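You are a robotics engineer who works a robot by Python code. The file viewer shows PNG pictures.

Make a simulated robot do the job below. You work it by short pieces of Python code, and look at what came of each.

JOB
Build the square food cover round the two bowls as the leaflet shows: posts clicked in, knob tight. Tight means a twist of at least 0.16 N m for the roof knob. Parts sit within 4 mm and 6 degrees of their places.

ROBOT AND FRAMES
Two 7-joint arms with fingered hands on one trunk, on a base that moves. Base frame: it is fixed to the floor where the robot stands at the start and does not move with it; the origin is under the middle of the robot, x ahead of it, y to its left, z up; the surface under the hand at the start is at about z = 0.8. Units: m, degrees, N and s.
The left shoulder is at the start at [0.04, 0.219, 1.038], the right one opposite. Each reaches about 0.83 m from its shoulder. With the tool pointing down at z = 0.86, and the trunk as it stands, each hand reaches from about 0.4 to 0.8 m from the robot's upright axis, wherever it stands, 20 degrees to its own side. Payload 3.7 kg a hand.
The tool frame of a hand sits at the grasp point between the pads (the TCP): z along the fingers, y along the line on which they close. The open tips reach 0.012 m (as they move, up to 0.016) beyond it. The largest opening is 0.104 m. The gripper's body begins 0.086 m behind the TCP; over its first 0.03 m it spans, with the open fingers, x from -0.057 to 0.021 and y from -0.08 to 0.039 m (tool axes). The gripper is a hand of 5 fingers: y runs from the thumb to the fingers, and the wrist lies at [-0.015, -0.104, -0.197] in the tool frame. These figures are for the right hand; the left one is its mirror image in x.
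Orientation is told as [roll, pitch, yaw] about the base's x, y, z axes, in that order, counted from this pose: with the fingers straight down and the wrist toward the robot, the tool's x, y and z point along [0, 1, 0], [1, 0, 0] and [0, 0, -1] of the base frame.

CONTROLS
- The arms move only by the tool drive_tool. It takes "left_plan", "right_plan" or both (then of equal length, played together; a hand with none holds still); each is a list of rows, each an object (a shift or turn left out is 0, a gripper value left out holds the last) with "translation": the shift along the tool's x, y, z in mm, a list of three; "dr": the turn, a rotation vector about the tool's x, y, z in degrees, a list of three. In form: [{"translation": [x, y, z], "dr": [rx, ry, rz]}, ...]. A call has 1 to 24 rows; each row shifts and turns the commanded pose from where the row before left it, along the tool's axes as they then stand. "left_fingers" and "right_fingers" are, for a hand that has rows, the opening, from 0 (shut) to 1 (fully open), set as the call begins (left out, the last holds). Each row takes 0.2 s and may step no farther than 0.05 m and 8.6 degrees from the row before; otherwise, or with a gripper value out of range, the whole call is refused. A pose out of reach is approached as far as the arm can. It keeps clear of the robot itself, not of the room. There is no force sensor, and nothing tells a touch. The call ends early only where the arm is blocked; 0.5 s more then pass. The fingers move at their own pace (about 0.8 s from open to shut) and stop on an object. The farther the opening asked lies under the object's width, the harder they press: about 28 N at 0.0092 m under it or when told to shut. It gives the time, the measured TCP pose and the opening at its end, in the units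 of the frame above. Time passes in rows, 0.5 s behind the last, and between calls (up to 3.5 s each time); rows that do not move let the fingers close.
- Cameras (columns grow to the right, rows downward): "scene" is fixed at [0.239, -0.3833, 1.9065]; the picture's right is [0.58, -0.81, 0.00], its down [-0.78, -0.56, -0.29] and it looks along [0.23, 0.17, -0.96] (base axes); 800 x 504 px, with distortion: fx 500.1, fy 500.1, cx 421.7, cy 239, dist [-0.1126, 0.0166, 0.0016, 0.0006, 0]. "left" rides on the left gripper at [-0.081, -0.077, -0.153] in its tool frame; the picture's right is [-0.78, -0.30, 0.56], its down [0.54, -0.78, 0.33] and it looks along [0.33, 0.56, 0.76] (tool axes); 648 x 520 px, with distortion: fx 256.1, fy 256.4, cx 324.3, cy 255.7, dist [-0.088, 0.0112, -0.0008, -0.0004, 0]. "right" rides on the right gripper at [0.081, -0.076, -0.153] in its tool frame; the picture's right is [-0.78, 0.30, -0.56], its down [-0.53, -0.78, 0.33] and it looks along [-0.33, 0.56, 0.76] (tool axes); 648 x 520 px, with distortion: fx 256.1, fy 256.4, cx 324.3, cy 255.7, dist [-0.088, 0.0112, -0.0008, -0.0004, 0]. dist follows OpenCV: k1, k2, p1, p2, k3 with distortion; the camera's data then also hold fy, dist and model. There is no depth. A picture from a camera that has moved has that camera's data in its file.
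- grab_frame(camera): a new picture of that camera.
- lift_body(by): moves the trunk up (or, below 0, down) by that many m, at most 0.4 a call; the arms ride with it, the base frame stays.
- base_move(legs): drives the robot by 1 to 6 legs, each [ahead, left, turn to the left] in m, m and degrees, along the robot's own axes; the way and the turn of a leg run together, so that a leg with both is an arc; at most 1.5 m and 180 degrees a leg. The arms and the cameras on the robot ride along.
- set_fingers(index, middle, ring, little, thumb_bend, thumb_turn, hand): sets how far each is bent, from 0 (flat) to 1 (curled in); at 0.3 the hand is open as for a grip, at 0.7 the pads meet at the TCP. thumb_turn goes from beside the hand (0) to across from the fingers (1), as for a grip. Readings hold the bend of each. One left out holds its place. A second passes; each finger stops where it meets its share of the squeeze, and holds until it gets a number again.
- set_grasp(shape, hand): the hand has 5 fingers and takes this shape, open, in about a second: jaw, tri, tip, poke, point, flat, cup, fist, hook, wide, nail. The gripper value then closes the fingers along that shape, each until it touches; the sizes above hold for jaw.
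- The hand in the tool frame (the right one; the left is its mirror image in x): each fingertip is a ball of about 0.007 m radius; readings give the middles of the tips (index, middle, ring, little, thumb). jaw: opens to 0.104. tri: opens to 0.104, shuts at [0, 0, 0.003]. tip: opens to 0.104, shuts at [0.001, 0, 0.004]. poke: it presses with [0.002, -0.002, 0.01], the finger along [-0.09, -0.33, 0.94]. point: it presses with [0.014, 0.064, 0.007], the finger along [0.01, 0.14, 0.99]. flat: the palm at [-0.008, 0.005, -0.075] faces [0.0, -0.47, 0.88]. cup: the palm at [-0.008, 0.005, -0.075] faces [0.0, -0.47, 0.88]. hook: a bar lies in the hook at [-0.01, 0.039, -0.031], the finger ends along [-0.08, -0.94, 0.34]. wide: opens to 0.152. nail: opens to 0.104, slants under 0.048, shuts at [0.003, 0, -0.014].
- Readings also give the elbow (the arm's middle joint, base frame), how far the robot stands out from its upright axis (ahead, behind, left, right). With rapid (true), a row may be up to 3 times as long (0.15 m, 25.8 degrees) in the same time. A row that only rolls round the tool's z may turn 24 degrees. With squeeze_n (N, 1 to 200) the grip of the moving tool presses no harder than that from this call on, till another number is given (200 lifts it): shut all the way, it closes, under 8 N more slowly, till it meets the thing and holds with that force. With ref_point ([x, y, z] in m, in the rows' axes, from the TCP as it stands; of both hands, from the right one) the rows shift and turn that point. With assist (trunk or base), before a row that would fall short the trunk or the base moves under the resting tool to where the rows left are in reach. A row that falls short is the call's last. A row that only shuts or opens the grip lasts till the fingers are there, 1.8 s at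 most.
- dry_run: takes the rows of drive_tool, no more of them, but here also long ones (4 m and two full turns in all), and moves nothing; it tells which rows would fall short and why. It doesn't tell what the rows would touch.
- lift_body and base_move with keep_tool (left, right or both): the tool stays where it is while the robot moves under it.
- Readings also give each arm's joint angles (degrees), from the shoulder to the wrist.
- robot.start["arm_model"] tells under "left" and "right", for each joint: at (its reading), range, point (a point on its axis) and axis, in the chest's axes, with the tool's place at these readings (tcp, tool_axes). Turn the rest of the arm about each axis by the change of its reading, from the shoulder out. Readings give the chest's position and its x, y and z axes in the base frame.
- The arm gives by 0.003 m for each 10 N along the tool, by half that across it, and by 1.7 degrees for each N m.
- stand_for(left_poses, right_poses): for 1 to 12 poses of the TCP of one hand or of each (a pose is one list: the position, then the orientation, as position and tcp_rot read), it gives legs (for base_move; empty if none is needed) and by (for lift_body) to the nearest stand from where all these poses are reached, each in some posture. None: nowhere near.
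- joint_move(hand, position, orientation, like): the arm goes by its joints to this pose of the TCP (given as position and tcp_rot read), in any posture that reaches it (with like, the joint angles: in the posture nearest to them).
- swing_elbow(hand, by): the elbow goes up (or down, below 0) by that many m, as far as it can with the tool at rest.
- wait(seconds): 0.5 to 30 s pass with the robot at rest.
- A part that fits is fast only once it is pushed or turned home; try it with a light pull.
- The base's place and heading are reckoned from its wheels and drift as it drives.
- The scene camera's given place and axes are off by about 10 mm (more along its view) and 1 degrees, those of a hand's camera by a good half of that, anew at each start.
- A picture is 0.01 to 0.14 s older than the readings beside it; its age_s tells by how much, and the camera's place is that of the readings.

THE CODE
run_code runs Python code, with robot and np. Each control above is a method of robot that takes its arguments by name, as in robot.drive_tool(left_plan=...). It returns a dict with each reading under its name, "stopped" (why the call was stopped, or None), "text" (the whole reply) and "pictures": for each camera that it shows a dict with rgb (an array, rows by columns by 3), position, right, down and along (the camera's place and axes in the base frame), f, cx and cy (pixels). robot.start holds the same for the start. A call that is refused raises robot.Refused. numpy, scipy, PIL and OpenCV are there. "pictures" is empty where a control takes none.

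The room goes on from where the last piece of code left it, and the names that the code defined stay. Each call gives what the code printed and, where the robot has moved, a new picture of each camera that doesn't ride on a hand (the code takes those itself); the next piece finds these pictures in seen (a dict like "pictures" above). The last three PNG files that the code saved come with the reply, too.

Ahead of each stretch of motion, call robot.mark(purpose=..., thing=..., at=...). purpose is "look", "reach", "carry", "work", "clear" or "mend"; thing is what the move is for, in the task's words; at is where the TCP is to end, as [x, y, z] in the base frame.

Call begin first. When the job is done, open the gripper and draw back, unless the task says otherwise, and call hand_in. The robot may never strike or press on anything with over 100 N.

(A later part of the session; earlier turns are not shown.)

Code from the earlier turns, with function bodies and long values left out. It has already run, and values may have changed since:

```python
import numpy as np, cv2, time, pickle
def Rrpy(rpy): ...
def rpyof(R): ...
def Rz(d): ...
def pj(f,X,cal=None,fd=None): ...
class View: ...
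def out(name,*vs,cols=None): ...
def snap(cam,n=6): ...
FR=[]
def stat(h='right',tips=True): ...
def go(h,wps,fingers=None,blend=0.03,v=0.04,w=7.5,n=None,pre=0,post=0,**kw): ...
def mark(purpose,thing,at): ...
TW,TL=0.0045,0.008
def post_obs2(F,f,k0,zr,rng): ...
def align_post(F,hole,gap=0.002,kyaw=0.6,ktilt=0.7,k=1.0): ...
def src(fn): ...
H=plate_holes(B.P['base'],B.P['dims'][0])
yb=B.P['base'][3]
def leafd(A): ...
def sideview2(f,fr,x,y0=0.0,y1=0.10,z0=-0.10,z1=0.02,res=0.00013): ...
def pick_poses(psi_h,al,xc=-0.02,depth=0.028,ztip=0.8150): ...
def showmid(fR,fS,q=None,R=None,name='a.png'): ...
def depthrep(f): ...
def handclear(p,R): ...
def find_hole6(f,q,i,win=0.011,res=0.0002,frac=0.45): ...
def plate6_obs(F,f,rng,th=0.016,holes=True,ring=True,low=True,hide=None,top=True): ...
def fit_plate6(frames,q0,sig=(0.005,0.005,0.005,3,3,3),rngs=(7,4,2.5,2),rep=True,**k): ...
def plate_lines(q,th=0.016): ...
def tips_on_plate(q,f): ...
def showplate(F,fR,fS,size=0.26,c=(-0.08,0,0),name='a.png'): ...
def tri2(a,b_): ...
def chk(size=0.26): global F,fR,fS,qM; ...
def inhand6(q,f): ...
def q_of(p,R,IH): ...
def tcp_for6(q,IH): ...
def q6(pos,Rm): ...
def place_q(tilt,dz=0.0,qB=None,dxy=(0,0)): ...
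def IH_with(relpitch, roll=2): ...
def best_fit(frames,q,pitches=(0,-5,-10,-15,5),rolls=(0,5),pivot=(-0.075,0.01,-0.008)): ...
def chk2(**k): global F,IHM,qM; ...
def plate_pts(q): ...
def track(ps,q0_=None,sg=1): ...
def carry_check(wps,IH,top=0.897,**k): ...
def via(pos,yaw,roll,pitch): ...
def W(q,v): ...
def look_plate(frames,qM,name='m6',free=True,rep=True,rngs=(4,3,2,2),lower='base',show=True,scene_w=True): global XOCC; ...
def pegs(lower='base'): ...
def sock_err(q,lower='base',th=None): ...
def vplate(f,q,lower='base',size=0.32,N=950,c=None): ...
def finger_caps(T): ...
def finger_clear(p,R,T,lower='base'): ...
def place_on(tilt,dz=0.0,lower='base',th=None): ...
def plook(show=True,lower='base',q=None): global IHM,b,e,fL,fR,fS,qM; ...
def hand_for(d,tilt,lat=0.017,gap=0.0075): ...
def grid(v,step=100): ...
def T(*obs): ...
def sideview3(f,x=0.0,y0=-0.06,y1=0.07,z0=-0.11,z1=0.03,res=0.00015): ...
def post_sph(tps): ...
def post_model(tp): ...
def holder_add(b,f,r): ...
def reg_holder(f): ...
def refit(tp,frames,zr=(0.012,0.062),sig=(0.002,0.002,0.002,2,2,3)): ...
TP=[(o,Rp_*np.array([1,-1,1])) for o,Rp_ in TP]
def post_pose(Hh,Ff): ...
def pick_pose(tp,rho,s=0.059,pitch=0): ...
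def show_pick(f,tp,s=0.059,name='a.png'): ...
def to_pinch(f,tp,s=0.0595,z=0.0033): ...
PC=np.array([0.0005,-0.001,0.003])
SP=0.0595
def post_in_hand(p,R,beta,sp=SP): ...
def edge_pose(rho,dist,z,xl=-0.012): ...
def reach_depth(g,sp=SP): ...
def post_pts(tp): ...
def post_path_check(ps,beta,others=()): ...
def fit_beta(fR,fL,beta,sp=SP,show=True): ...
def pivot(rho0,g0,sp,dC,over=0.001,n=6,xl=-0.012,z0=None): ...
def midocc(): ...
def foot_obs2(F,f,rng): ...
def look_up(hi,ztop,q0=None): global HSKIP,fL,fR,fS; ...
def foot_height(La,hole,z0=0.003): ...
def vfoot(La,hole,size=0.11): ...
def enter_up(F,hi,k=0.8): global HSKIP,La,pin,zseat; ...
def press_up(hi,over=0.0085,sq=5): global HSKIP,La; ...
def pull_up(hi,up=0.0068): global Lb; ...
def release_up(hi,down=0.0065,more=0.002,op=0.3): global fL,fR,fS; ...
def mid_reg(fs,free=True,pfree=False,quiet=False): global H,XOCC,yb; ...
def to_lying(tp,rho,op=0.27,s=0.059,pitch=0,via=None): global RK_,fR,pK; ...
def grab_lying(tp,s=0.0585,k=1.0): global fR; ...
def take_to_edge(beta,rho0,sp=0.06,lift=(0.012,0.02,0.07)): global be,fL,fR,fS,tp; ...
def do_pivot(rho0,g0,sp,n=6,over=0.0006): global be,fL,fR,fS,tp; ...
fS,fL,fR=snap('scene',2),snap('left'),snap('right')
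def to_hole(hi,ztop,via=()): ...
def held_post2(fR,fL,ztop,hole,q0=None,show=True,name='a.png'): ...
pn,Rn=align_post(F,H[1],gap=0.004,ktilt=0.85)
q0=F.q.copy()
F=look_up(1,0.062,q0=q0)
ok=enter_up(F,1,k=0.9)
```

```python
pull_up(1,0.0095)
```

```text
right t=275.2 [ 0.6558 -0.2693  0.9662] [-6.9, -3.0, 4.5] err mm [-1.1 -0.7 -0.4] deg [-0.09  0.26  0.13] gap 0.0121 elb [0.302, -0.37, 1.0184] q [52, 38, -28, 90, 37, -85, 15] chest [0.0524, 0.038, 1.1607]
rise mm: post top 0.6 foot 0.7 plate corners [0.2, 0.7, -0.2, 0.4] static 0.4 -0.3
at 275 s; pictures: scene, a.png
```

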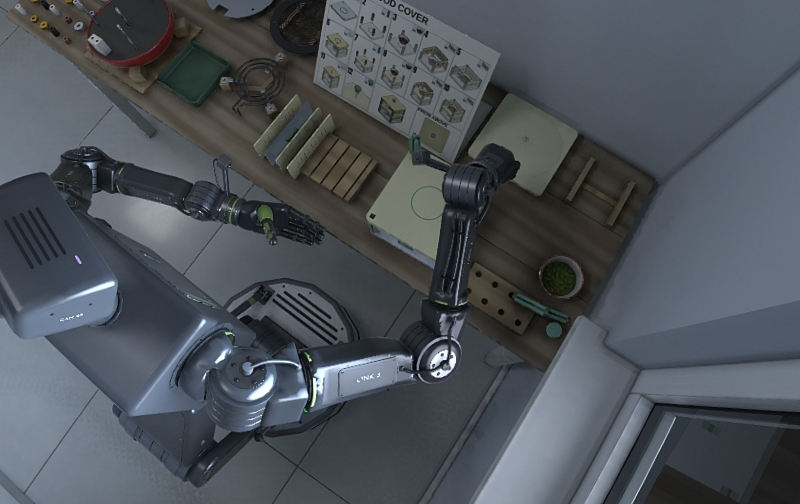

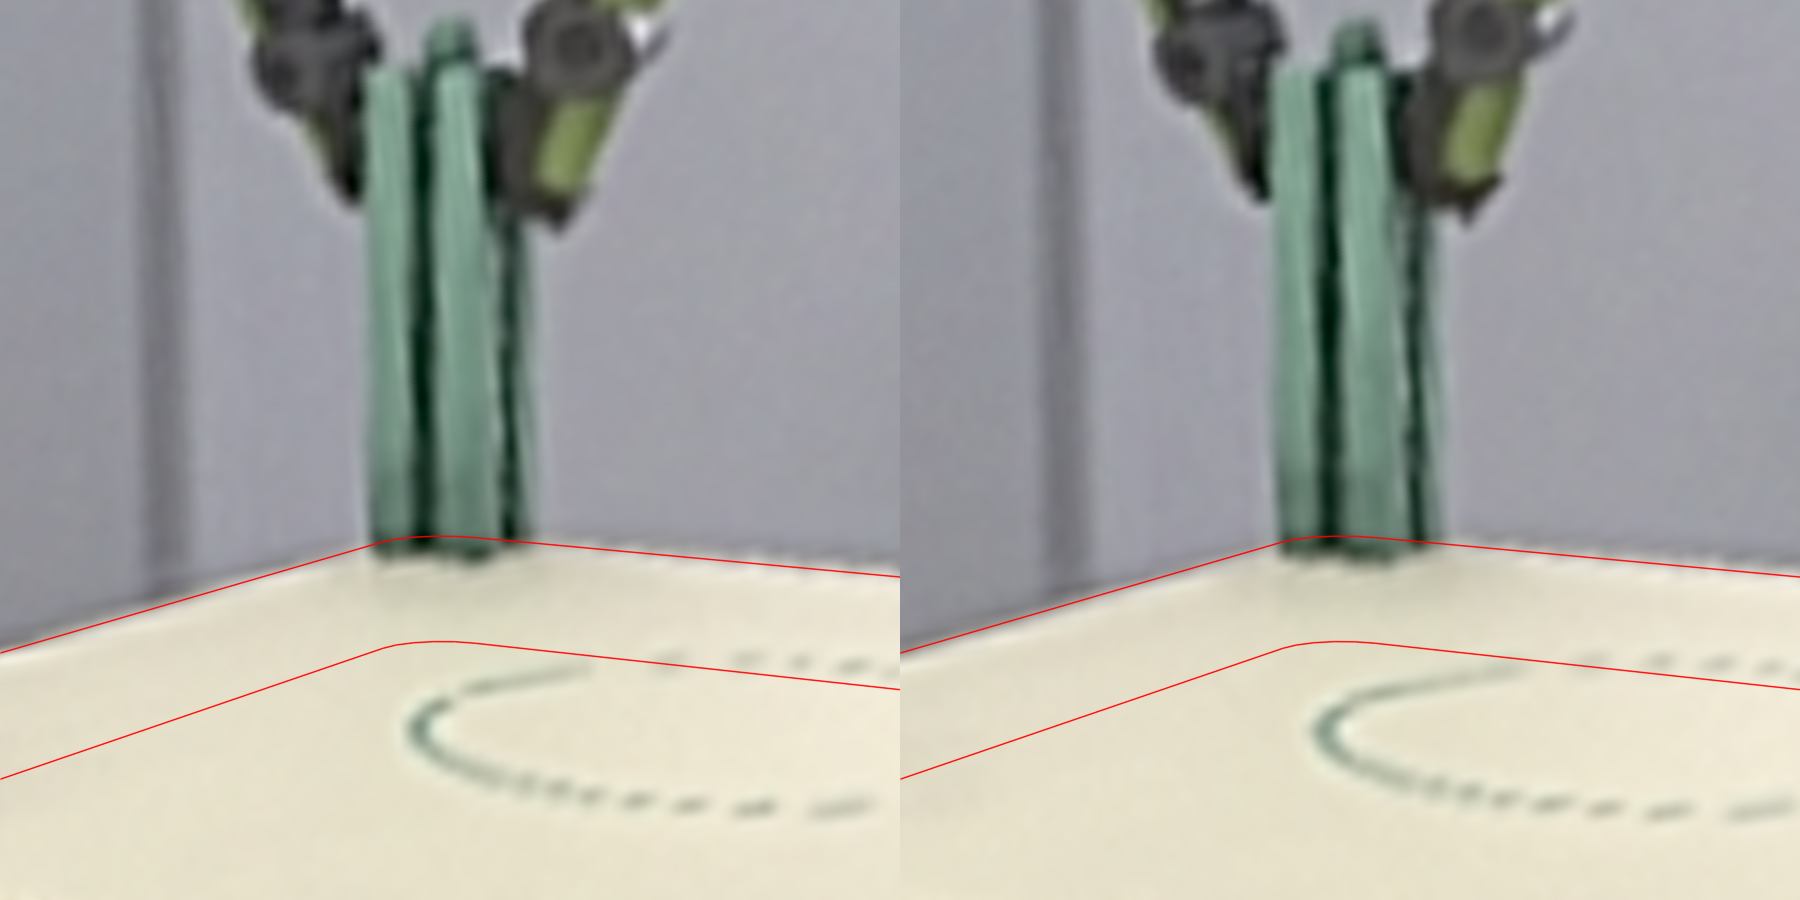

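```python
pull_up(1,0.002)
```

```text
right t=275.8 [ 0.6558 -0.2685  0.9694] [-6.8, -3.1, 4.5] err mm [-1.1  0.1  0.8] deg [0.02 0.17 0.13] gap 0.012 elb [0.3021, -0.3672, 1.0189] q [52, 38, -28, 91, 37, -85, 15] chest [0.0524, 0.0378, 1.1608]
rise mm: post top 2.9 foot 2.7 plate corners [0.4, 2.8, -0.1, 2.6] static -0.3 -0.4
at 276 s; pictures: scene, a.png
```

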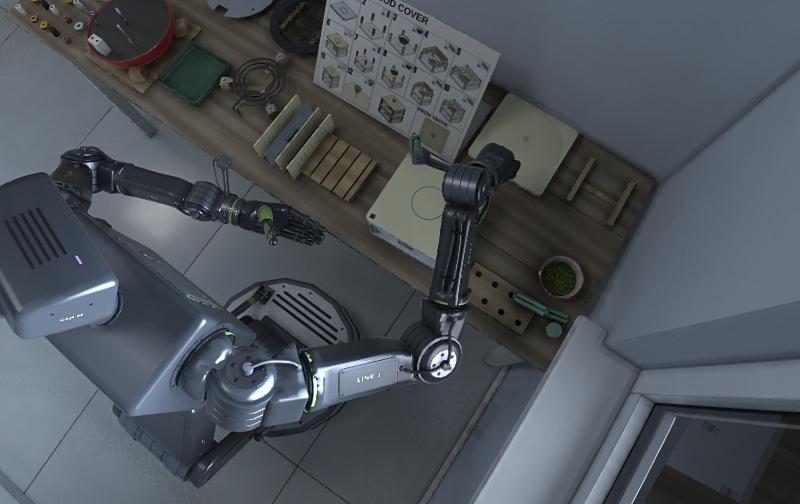

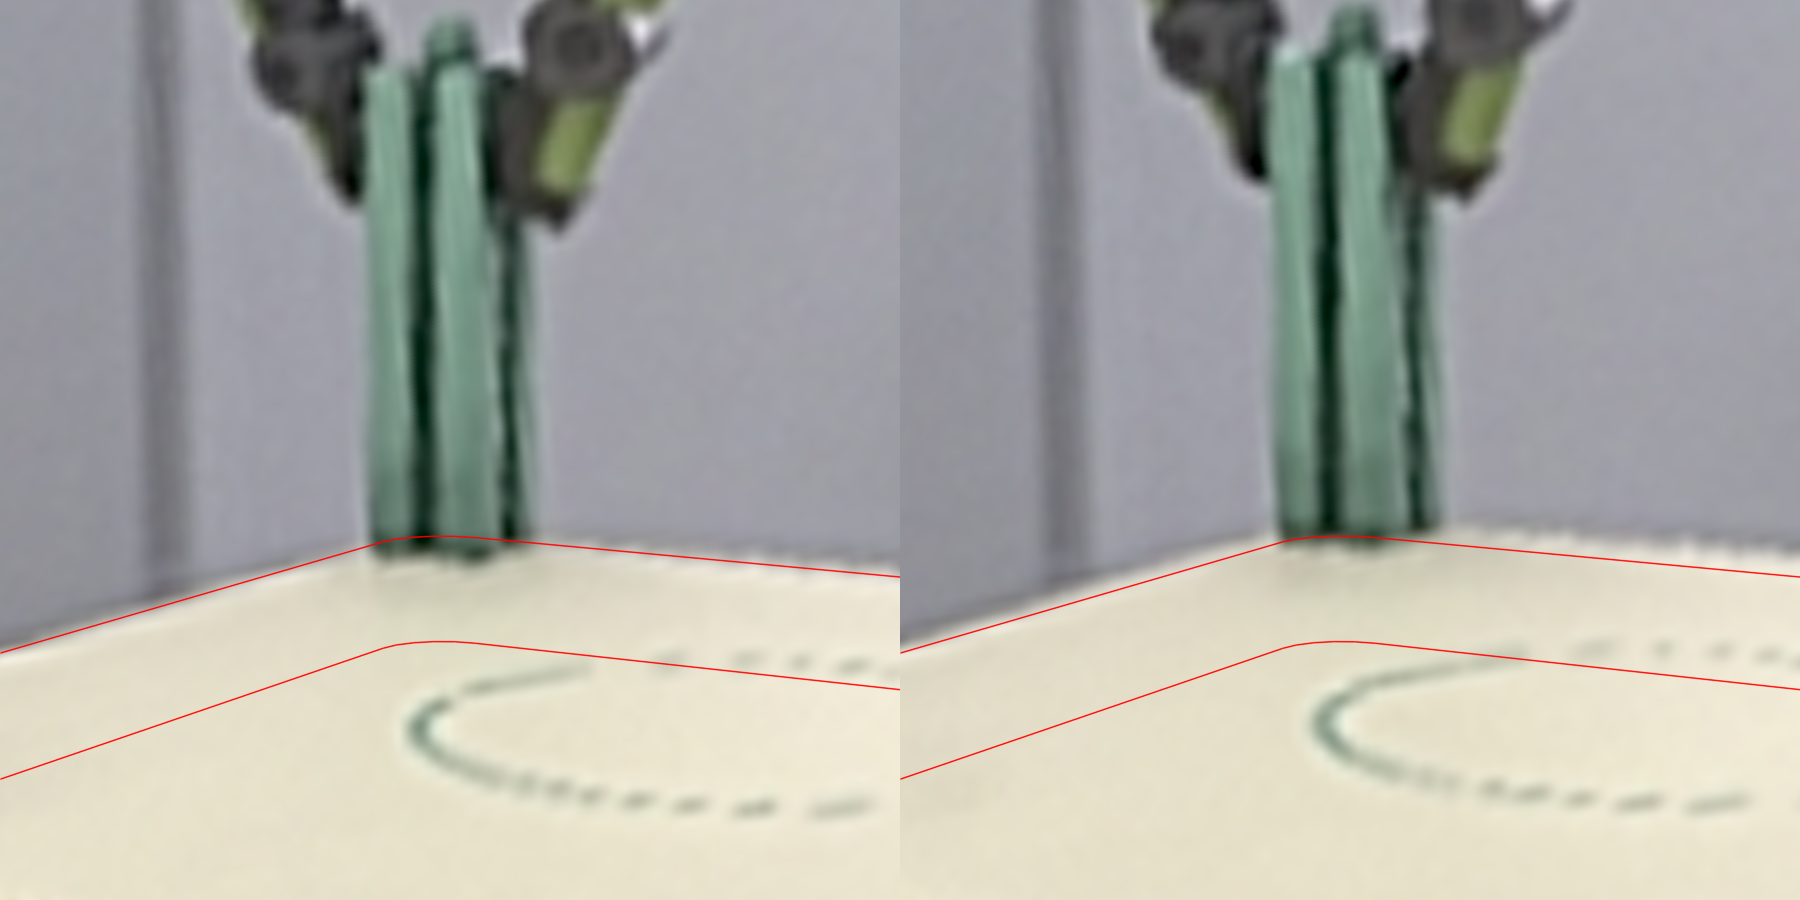

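```python
release_up(1)
```

```text
right t=276.6 [ 0.6561 -0.2687  0.9663] [-6.8, -3.2, 4.5] err mm [-0.8 -0.1  4.2] deg [0.03 0.07 0.13] gap 0.0123 elb [0.3007, -0.366, 1.0171] q [52, 38, -28, 91, 36, -85, 15] chest [0.052, 0.0405, 1.1611]
right t=277.5 [ 0.6571 -0.2709  0.9612] [-6.9, -3.1, 4.5] err mm [ 0.2 -2.3  1.1] deg [-0.08  0.16  0.13] gap 0.0313 elb [0.3004, -0.3671, 1.0142] q [51, 38, -28, 91, 36, -84, 15] chest [0.054, 0.039, 1.1596]
   bend [0.57, 0.98, 1.0, 1.0, 0.58, 1.0] tips [[0.2, 22.9, 4.7], [-7.6, -4.7, -55.3], [-24.9, -5.5, -62.1], [-37.3, -7.3, -66.9], [-0.1, -22.6, 3.2]]
mid [ 0.5632 -0.1889  0.9042  4.5093] moved [-0.5 -0.   0.  -0.2] base-mid [ 0.5  0.9 -0.   0.3] right fd [0.1 1.  0.6] left fd [-0.   0.2  0.1]
tips from post axis mm [23.6 22. ]
at 277 s; pictures: scene, a.png
```

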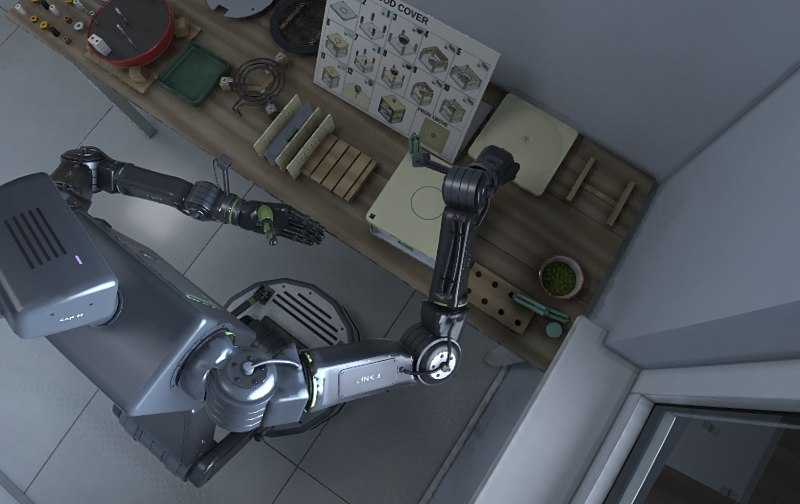

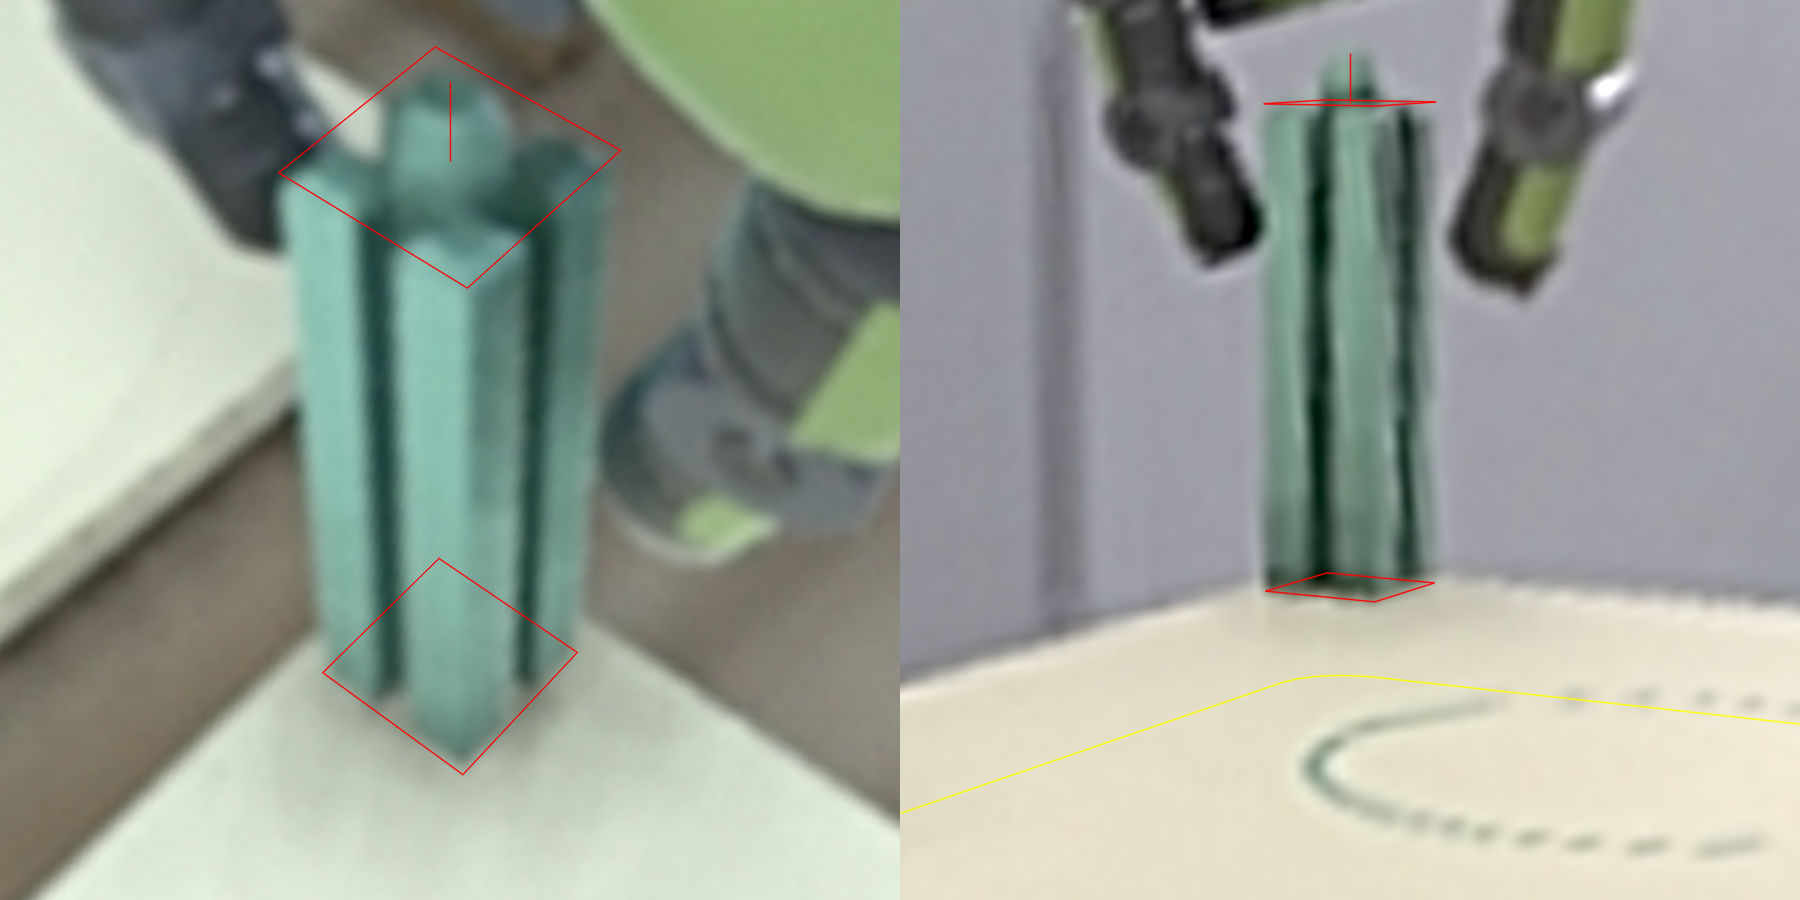

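```python
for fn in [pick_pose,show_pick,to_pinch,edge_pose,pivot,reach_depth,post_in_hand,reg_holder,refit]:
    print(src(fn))
print(PC,SP,TL)
for t in TP: print(t[0].round(4),t[1].round(3).tolist())
fS=snap('scene',6)
out('a.png',View(fS,np.array([0.54,-0.51,0.82]),0.2,1200,sharp=0.8).lines(post_model(TP[2])).lines(post_model(TP[3]),(255,255,0)))
```

```text
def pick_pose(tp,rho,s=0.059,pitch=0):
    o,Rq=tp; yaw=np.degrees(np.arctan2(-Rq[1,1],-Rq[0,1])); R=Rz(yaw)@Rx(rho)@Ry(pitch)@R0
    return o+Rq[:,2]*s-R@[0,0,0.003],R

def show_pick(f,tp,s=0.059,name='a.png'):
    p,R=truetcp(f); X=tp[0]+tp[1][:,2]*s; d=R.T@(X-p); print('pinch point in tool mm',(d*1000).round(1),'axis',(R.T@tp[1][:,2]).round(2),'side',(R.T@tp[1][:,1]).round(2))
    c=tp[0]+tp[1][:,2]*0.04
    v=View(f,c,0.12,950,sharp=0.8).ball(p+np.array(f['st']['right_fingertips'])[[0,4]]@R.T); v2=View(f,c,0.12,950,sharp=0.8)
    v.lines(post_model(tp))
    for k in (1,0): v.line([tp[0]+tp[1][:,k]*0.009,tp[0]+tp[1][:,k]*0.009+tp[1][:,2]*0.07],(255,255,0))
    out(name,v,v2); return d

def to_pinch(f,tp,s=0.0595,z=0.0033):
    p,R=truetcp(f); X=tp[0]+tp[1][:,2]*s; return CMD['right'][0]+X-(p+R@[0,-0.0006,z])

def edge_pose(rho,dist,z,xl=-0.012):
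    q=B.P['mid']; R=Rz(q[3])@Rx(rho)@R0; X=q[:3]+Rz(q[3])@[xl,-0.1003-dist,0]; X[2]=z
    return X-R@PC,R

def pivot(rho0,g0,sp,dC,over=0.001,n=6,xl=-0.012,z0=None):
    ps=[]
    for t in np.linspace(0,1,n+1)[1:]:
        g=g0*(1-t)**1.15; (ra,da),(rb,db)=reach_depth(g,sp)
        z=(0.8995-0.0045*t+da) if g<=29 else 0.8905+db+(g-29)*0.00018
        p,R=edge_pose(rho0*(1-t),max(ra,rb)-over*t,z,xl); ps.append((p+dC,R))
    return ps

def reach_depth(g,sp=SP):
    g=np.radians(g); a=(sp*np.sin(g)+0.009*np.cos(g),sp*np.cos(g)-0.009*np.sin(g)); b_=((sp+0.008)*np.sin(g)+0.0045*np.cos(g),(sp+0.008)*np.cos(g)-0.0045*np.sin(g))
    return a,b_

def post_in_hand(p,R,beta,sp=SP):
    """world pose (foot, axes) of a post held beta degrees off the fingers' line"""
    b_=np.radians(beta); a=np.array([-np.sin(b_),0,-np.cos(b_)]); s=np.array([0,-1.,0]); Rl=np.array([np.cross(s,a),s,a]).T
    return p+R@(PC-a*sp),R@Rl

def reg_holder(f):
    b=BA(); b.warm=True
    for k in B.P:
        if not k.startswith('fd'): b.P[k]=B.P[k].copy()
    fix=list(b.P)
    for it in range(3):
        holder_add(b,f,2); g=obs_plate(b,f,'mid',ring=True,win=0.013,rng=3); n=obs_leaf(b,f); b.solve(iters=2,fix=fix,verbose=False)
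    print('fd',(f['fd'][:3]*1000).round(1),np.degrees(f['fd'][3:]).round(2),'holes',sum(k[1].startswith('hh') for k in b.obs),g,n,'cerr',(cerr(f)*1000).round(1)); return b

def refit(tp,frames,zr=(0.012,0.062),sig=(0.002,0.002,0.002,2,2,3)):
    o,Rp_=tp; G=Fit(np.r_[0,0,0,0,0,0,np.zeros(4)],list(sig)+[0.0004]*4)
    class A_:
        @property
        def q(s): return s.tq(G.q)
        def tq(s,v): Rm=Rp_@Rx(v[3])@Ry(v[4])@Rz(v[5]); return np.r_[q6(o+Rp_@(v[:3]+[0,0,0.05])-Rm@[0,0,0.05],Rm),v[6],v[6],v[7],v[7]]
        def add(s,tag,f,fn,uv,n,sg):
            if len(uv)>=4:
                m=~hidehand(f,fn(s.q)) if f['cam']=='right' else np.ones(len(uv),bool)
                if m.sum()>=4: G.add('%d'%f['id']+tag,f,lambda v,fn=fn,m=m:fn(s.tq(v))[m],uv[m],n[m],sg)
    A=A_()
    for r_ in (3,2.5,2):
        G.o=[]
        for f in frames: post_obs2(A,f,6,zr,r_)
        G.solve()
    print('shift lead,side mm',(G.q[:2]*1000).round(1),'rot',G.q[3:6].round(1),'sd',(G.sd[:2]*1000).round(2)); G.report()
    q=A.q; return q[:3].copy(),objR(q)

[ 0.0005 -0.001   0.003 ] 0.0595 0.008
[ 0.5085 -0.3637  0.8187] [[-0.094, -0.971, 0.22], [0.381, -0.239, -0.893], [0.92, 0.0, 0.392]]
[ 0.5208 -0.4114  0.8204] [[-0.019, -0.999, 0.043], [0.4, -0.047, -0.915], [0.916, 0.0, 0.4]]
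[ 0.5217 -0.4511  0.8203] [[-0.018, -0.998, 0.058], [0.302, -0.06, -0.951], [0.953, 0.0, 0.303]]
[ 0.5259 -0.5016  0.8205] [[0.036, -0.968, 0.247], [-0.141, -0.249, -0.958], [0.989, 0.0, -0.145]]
at 277 s; pictures: a.png
```

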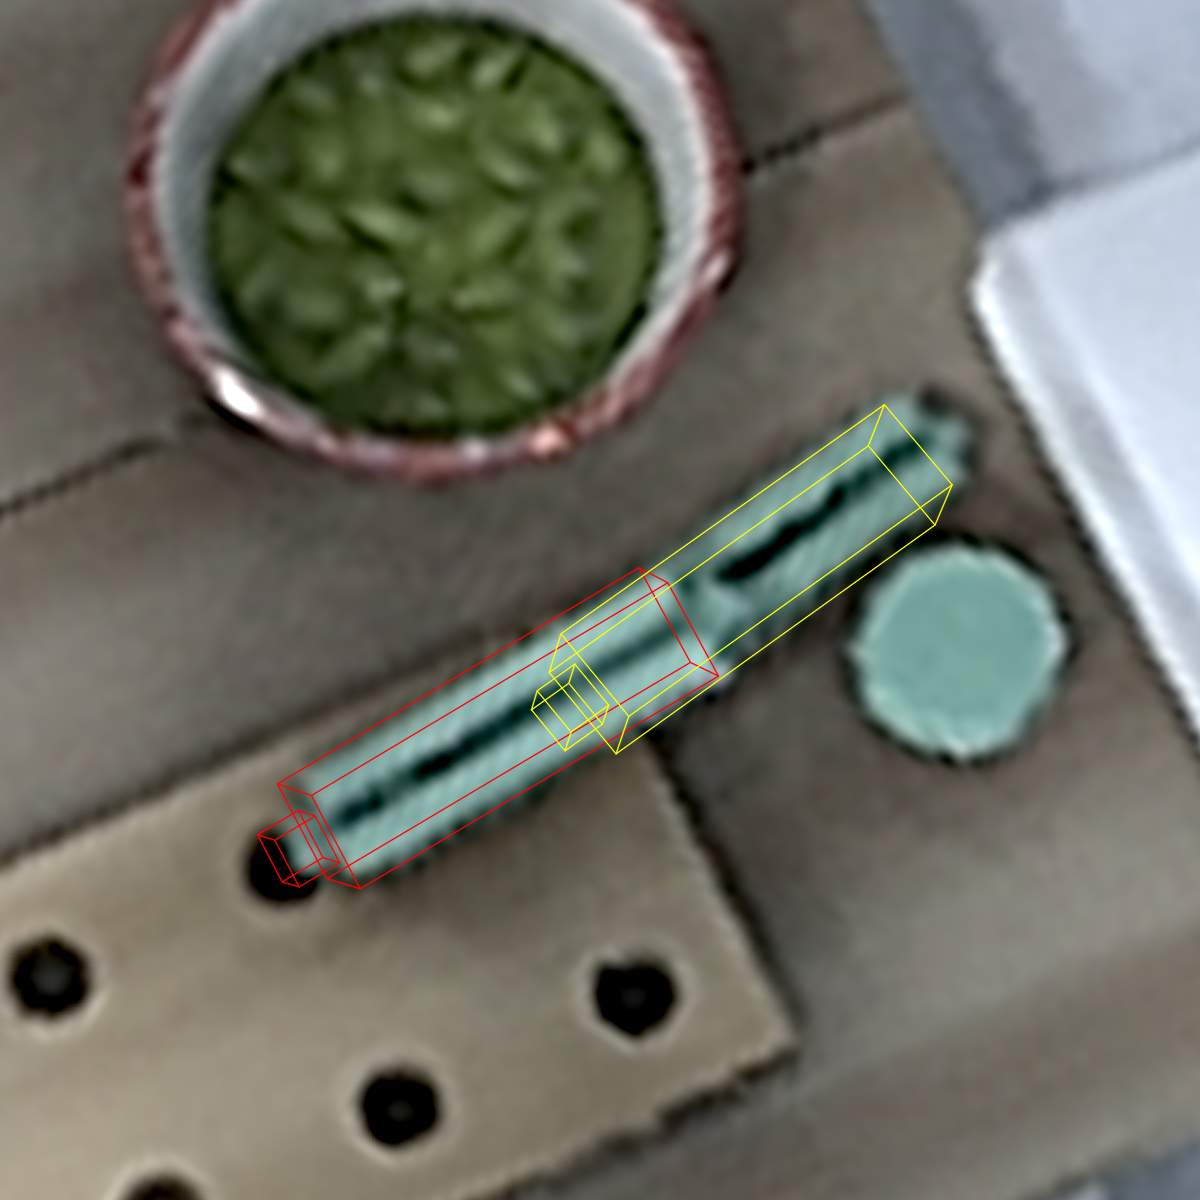

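```python
TP[2]=(TP[2][0]+TP[2][1][:,2]*0.002,TP[2][1])
pK,RK_=pick_pose(TP[2],-6,0.059); print(pK,rpyof(RK_))
d=to_lying(TP[2],-6,0.22,via=[(np.array([0.585,-0.37,0.985]),Rrpy([-6,0,4]),0.05)])
```

```text
[ 0.5252 -0.5088  0.8417] [-6.      0.      3.4682]
13 sill 0.013 wall 0.041
right t=281.1 [ 0.5253 -0.5071  0.8629] [-6.0, -0.2, 3.6] err mm [ 0.3 -0.3  2.3] deg [ 0.01 -0.2   0.13] gap 0.0229 elb [0.1316, -0.4635, 1.0273] q [9, 63, 3, 86, 63, -62, -10] chest [0.0514, 0.0384, 1.1603]
   bend [0.6, 0.93, 0.95, 0.96, 0.61, 1.0] tips [[0.0, 19.2, 4.1], [-8.3, -3.8, -46.9], [-25.2, -7.0, -54.2], [-36.3, -7.6, -61.8], [0.0, -18.5, 2.2]]
fd [-1.1 -0.6 -0.6] [-0.    0.01 -0.02] holes 4 [] 0 cerr [-0.8 -0.9  1.7]
pinch point in tool mm [ 1.   0.8 23.6] axis [-0.98 -0.   -0.2 ] side [ 0. -1. -0.]
at 281 s; pictures: scene, a.png
```

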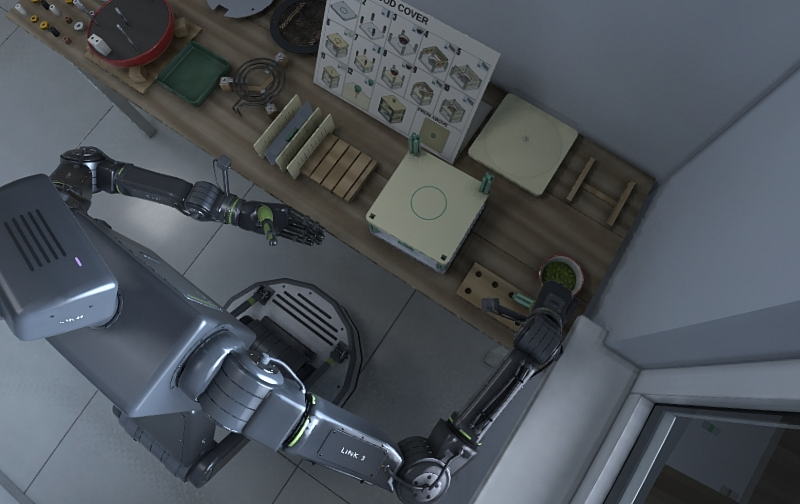

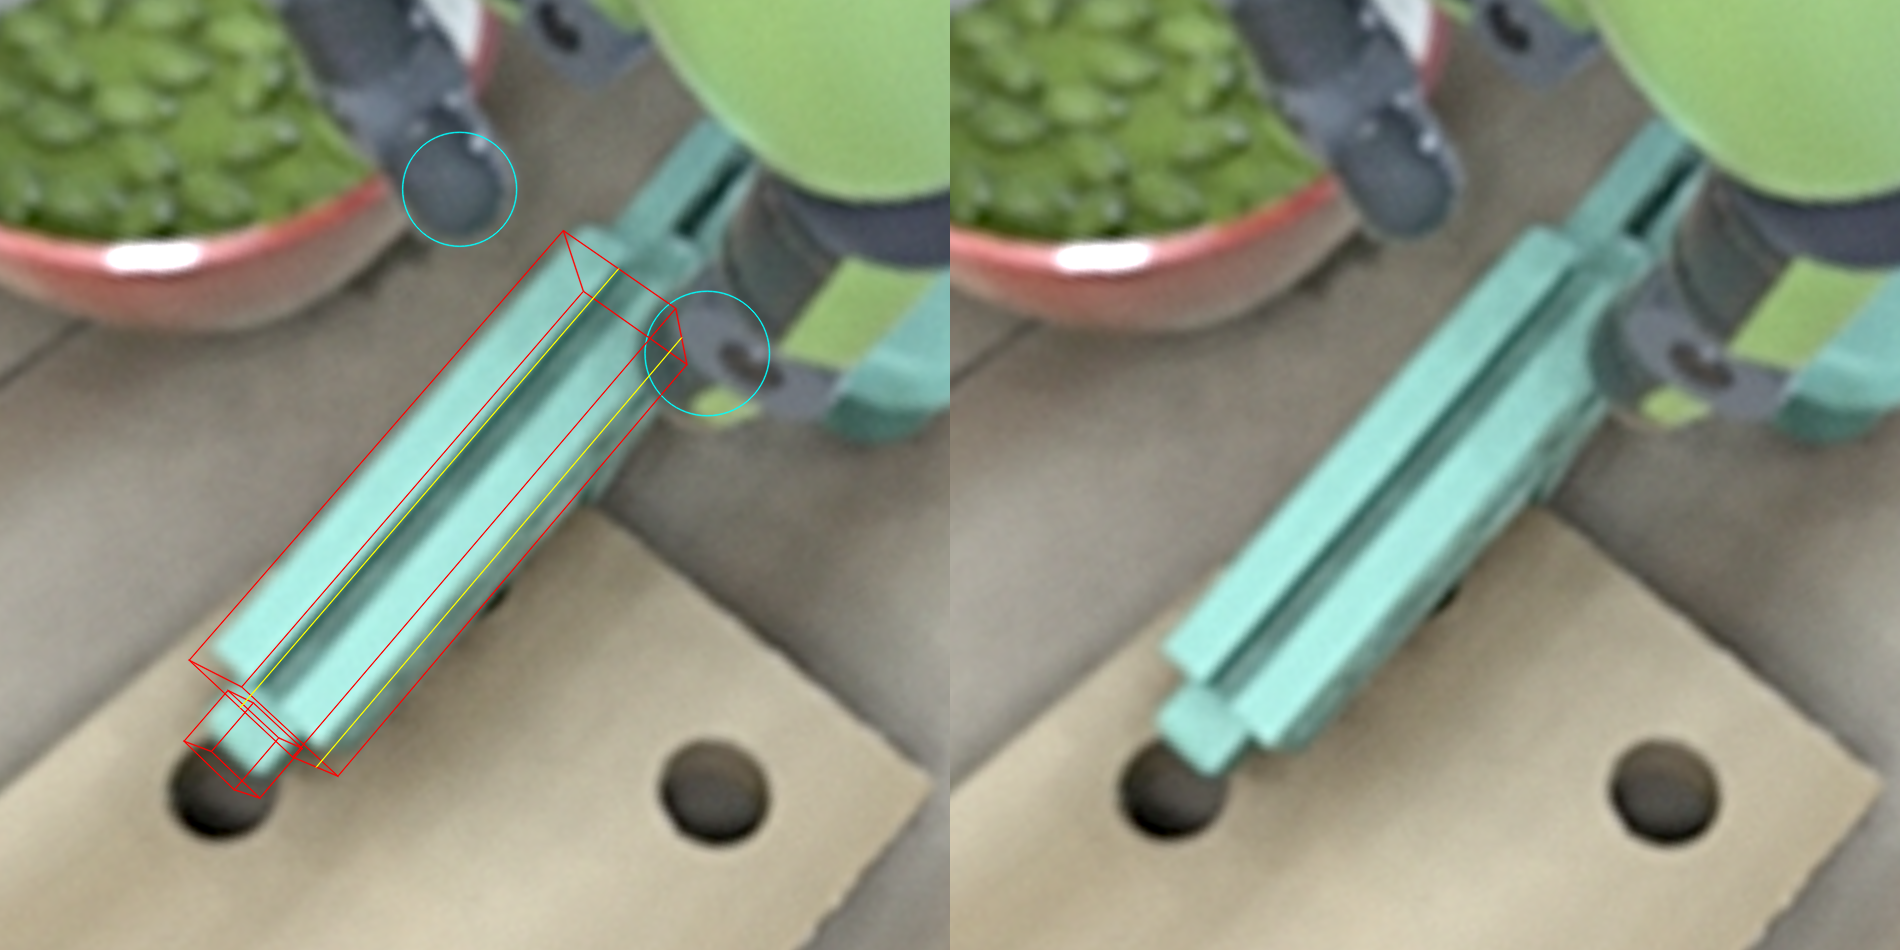

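```python
c=TP[2][0]+TP[2][1][:,2]*0.04
cand=[]
for f in FR[-60:]:
    if f['cam']=='right':
        uv=pj(f,c)[0]; d=np.linalg.norm(f['pn']-c) if 'pn' in f else 0
        print(f['id'],uv.round(0),round(d,3),np.round(f['pn'],3),(f['fd'][:3]*1000).round(1) if 'fd' in f else None)
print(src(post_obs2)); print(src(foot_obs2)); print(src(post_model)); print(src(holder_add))
```

```text
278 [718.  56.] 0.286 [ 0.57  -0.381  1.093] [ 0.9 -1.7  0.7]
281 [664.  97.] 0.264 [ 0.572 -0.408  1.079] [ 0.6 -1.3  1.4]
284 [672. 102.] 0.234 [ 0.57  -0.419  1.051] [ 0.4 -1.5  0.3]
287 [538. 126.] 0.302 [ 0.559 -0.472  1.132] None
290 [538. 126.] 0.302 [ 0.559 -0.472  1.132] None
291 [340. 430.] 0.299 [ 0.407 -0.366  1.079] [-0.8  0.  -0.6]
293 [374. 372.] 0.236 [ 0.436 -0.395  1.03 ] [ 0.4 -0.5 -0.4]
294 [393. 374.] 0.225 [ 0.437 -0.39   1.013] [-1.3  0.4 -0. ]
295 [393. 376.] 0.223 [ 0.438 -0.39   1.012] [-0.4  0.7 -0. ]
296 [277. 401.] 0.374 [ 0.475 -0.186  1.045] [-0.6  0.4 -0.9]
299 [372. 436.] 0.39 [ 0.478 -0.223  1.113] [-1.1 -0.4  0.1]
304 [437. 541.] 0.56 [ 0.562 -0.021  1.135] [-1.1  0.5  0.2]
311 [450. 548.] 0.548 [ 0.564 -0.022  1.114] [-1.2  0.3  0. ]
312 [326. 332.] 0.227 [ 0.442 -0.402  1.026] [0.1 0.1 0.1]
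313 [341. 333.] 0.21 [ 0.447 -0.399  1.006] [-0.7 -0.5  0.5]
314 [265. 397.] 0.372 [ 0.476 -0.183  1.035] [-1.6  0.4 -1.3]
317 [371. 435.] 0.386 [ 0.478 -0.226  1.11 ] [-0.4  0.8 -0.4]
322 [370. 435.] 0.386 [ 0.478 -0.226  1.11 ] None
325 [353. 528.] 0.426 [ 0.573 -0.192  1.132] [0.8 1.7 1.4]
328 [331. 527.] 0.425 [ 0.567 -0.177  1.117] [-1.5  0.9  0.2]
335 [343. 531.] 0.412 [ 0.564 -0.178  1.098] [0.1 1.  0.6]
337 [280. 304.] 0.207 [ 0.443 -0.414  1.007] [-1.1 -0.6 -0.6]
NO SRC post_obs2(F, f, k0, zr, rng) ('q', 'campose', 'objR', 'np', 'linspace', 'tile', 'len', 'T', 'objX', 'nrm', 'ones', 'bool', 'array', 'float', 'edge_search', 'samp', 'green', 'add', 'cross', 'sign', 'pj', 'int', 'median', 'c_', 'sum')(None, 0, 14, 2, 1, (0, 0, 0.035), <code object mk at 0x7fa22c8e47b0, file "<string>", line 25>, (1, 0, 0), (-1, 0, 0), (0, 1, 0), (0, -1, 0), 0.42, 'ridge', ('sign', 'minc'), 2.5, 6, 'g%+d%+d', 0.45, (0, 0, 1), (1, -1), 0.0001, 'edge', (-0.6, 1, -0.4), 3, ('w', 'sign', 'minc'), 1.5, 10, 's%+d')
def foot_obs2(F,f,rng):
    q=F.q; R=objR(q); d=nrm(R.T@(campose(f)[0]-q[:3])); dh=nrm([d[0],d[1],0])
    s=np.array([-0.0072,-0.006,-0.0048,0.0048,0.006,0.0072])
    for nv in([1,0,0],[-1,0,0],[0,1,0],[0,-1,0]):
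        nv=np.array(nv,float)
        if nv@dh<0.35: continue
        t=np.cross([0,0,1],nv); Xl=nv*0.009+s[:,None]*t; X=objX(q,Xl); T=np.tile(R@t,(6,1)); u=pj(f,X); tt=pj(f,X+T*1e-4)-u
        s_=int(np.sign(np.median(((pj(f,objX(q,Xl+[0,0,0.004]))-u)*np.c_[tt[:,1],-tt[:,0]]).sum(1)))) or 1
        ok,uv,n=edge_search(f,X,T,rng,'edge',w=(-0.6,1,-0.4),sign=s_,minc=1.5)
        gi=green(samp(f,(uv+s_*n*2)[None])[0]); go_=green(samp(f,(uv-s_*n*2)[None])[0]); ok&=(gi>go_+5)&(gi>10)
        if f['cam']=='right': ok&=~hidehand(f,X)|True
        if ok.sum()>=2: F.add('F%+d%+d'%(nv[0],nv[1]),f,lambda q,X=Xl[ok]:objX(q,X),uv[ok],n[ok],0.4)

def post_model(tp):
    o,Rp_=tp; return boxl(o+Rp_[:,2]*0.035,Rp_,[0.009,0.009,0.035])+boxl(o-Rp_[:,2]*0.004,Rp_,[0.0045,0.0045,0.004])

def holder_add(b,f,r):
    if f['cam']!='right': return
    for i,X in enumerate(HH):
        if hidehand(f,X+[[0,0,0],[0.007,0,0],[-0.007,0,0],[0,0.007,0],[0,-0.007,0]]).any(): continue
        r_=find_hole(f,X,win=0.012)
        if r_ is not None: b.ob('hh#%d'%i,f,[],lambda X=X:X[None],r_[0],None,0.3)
at 281 s; pictures: none, as the robot has not moved
```

```python
fid=lambda i:[f for f in FR if f['id']==i][0]
def lying(foot,az,el,roll=0):
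    a=np.array([np.sin(np.radians(az))*np.cos(np.radians(el)),-np.cos(np.radians(az))*np.cos(np.radians(el)),np.sin(np.radians(el))])
    s=-np.array([np.cos(np.radians(az)),np.sin(np.radians(az)),0]); Rm=np.array([np.cross(s,a),s,a]).T
    return np.array(foot,float),Rm@Rz(roll)
t3=lying([0.5215,-0.4562,0.8186],3.4,19)
fs=[fid(337),fid(313),fid(296),fid(284),fS]
c=t3[0]+t3[1][:,2]*0.045
vs=[View(f,c,0.13,640,sharp=0.8).lines(post_model(t3)) for f in fs[:3]]
out('a.png',*vs)
vs=[View(f,c,0.13,640,sharp=0.8).lines(post_model(t3)) for f in [fid(317),fid(335),fS]]
out('b.png',*vs)
```

```text
at 281 s; pictures: a.png, b.png
```

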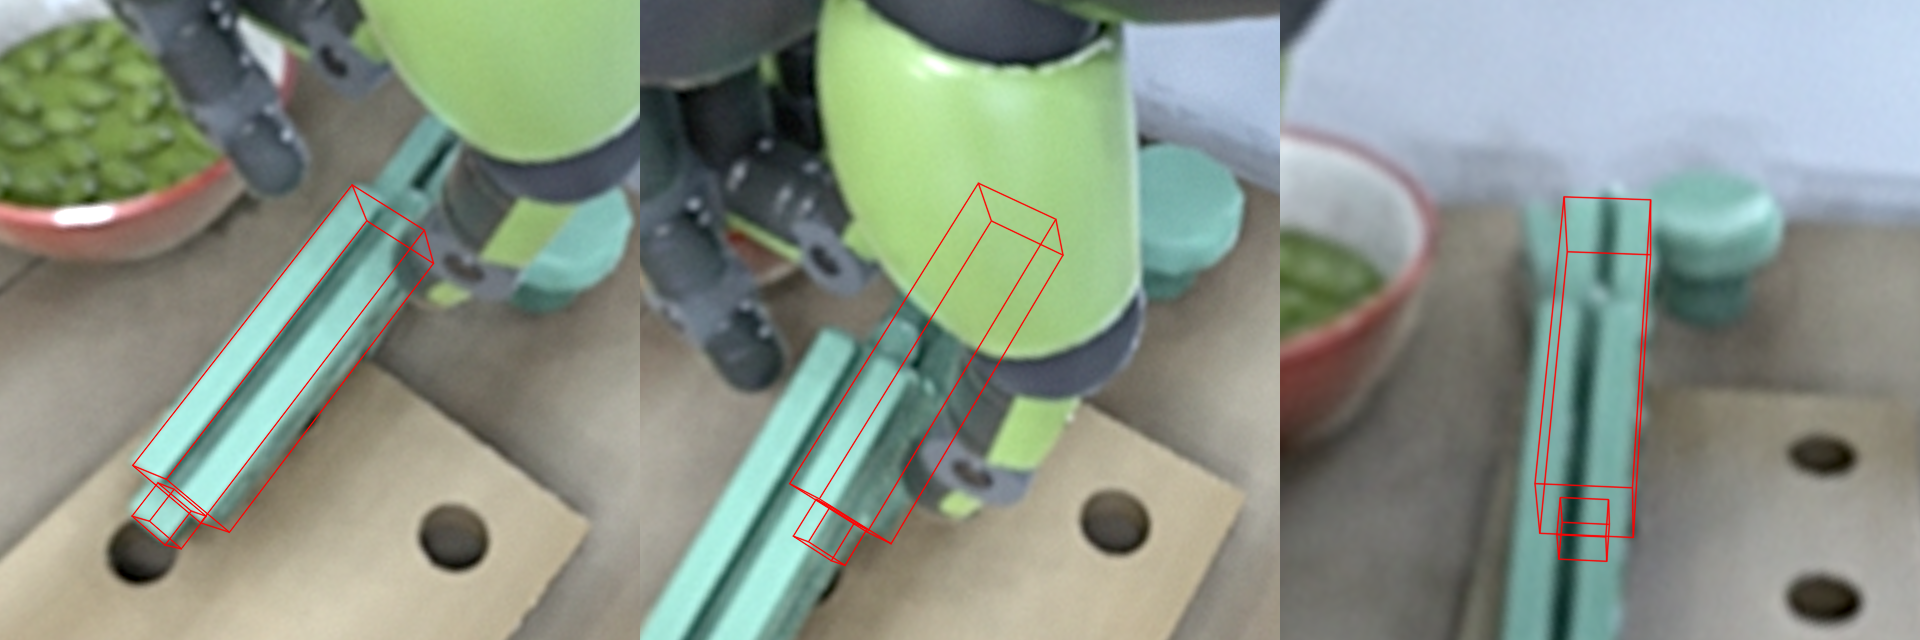

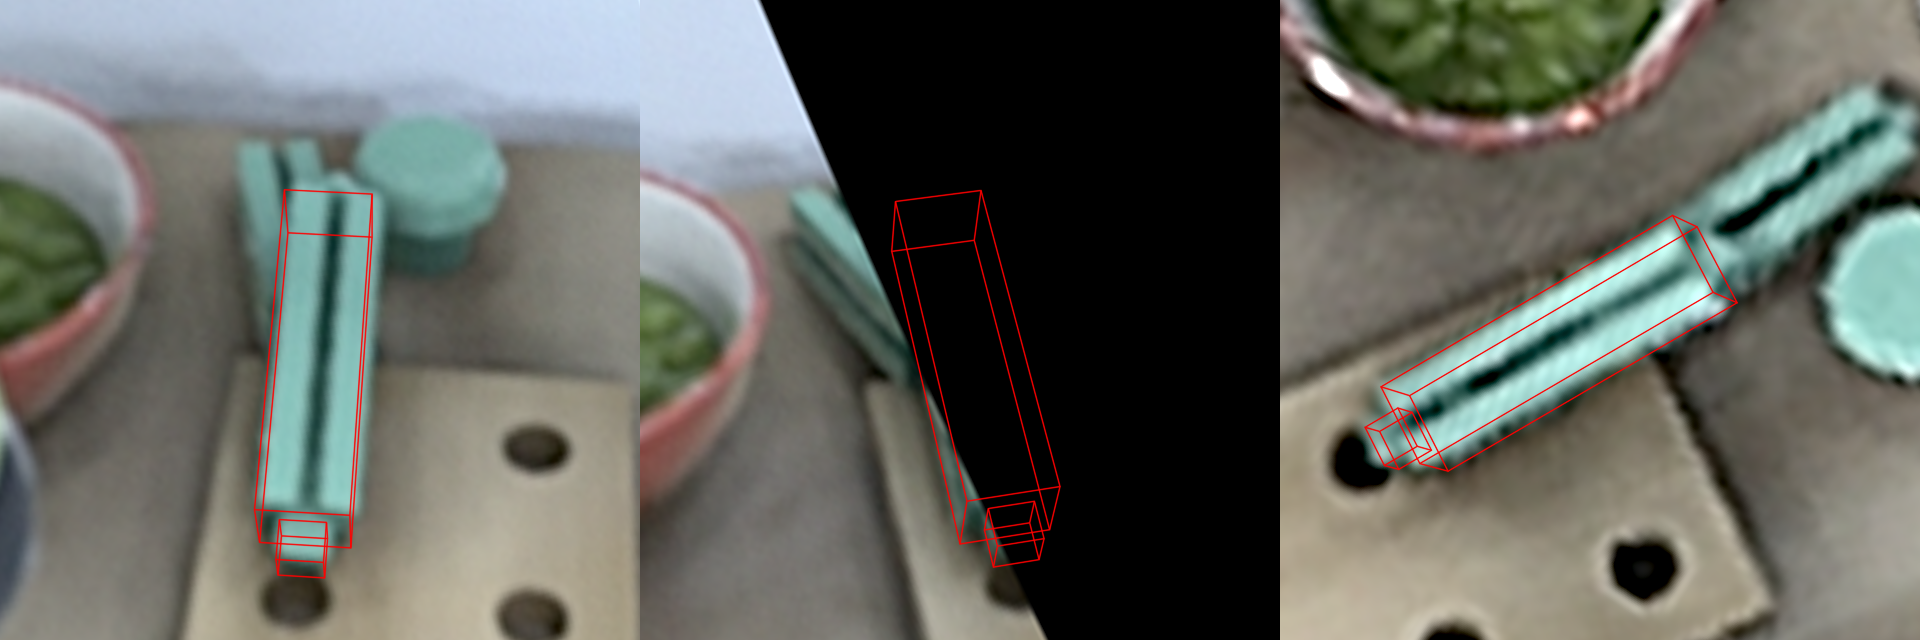

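```python
TP[2]=lying([0.5212,-0.4562,0.8186],3.2,19)
print(to_pinch(fR,TP[2],0.0585))
d=grab_lying(TP[2],0.0585)
```

```text
[ 0.5257 -0.5102  0.8392]
right t=282.4 [ 0.5242 -0.5082  0.84  ] [-6.0, -0.2, 3.6] err mm [-1.5  2.   0.8] deg [ 0.01 -0.2   0.13] gap 0.0229 elb [0.1332, -0.4599, 1.0124] q [8, 62, 2, 84, 62, -59, -12] chest [0.0514, 0.0384, 1.1603]
fd [ 0.5 -0.2 -0.2] [ 0.01 -0.   -0.06] holes 3 [] 0 cerr [-0.9  1.8  0.6]
pinch point in tool mm [-2.8 -0.6  2.4] axis [-0.97 -0.   -0.23] side [ 0.01 -1.   -0.  ]
at 282 s; pictures: scene, a.png
```

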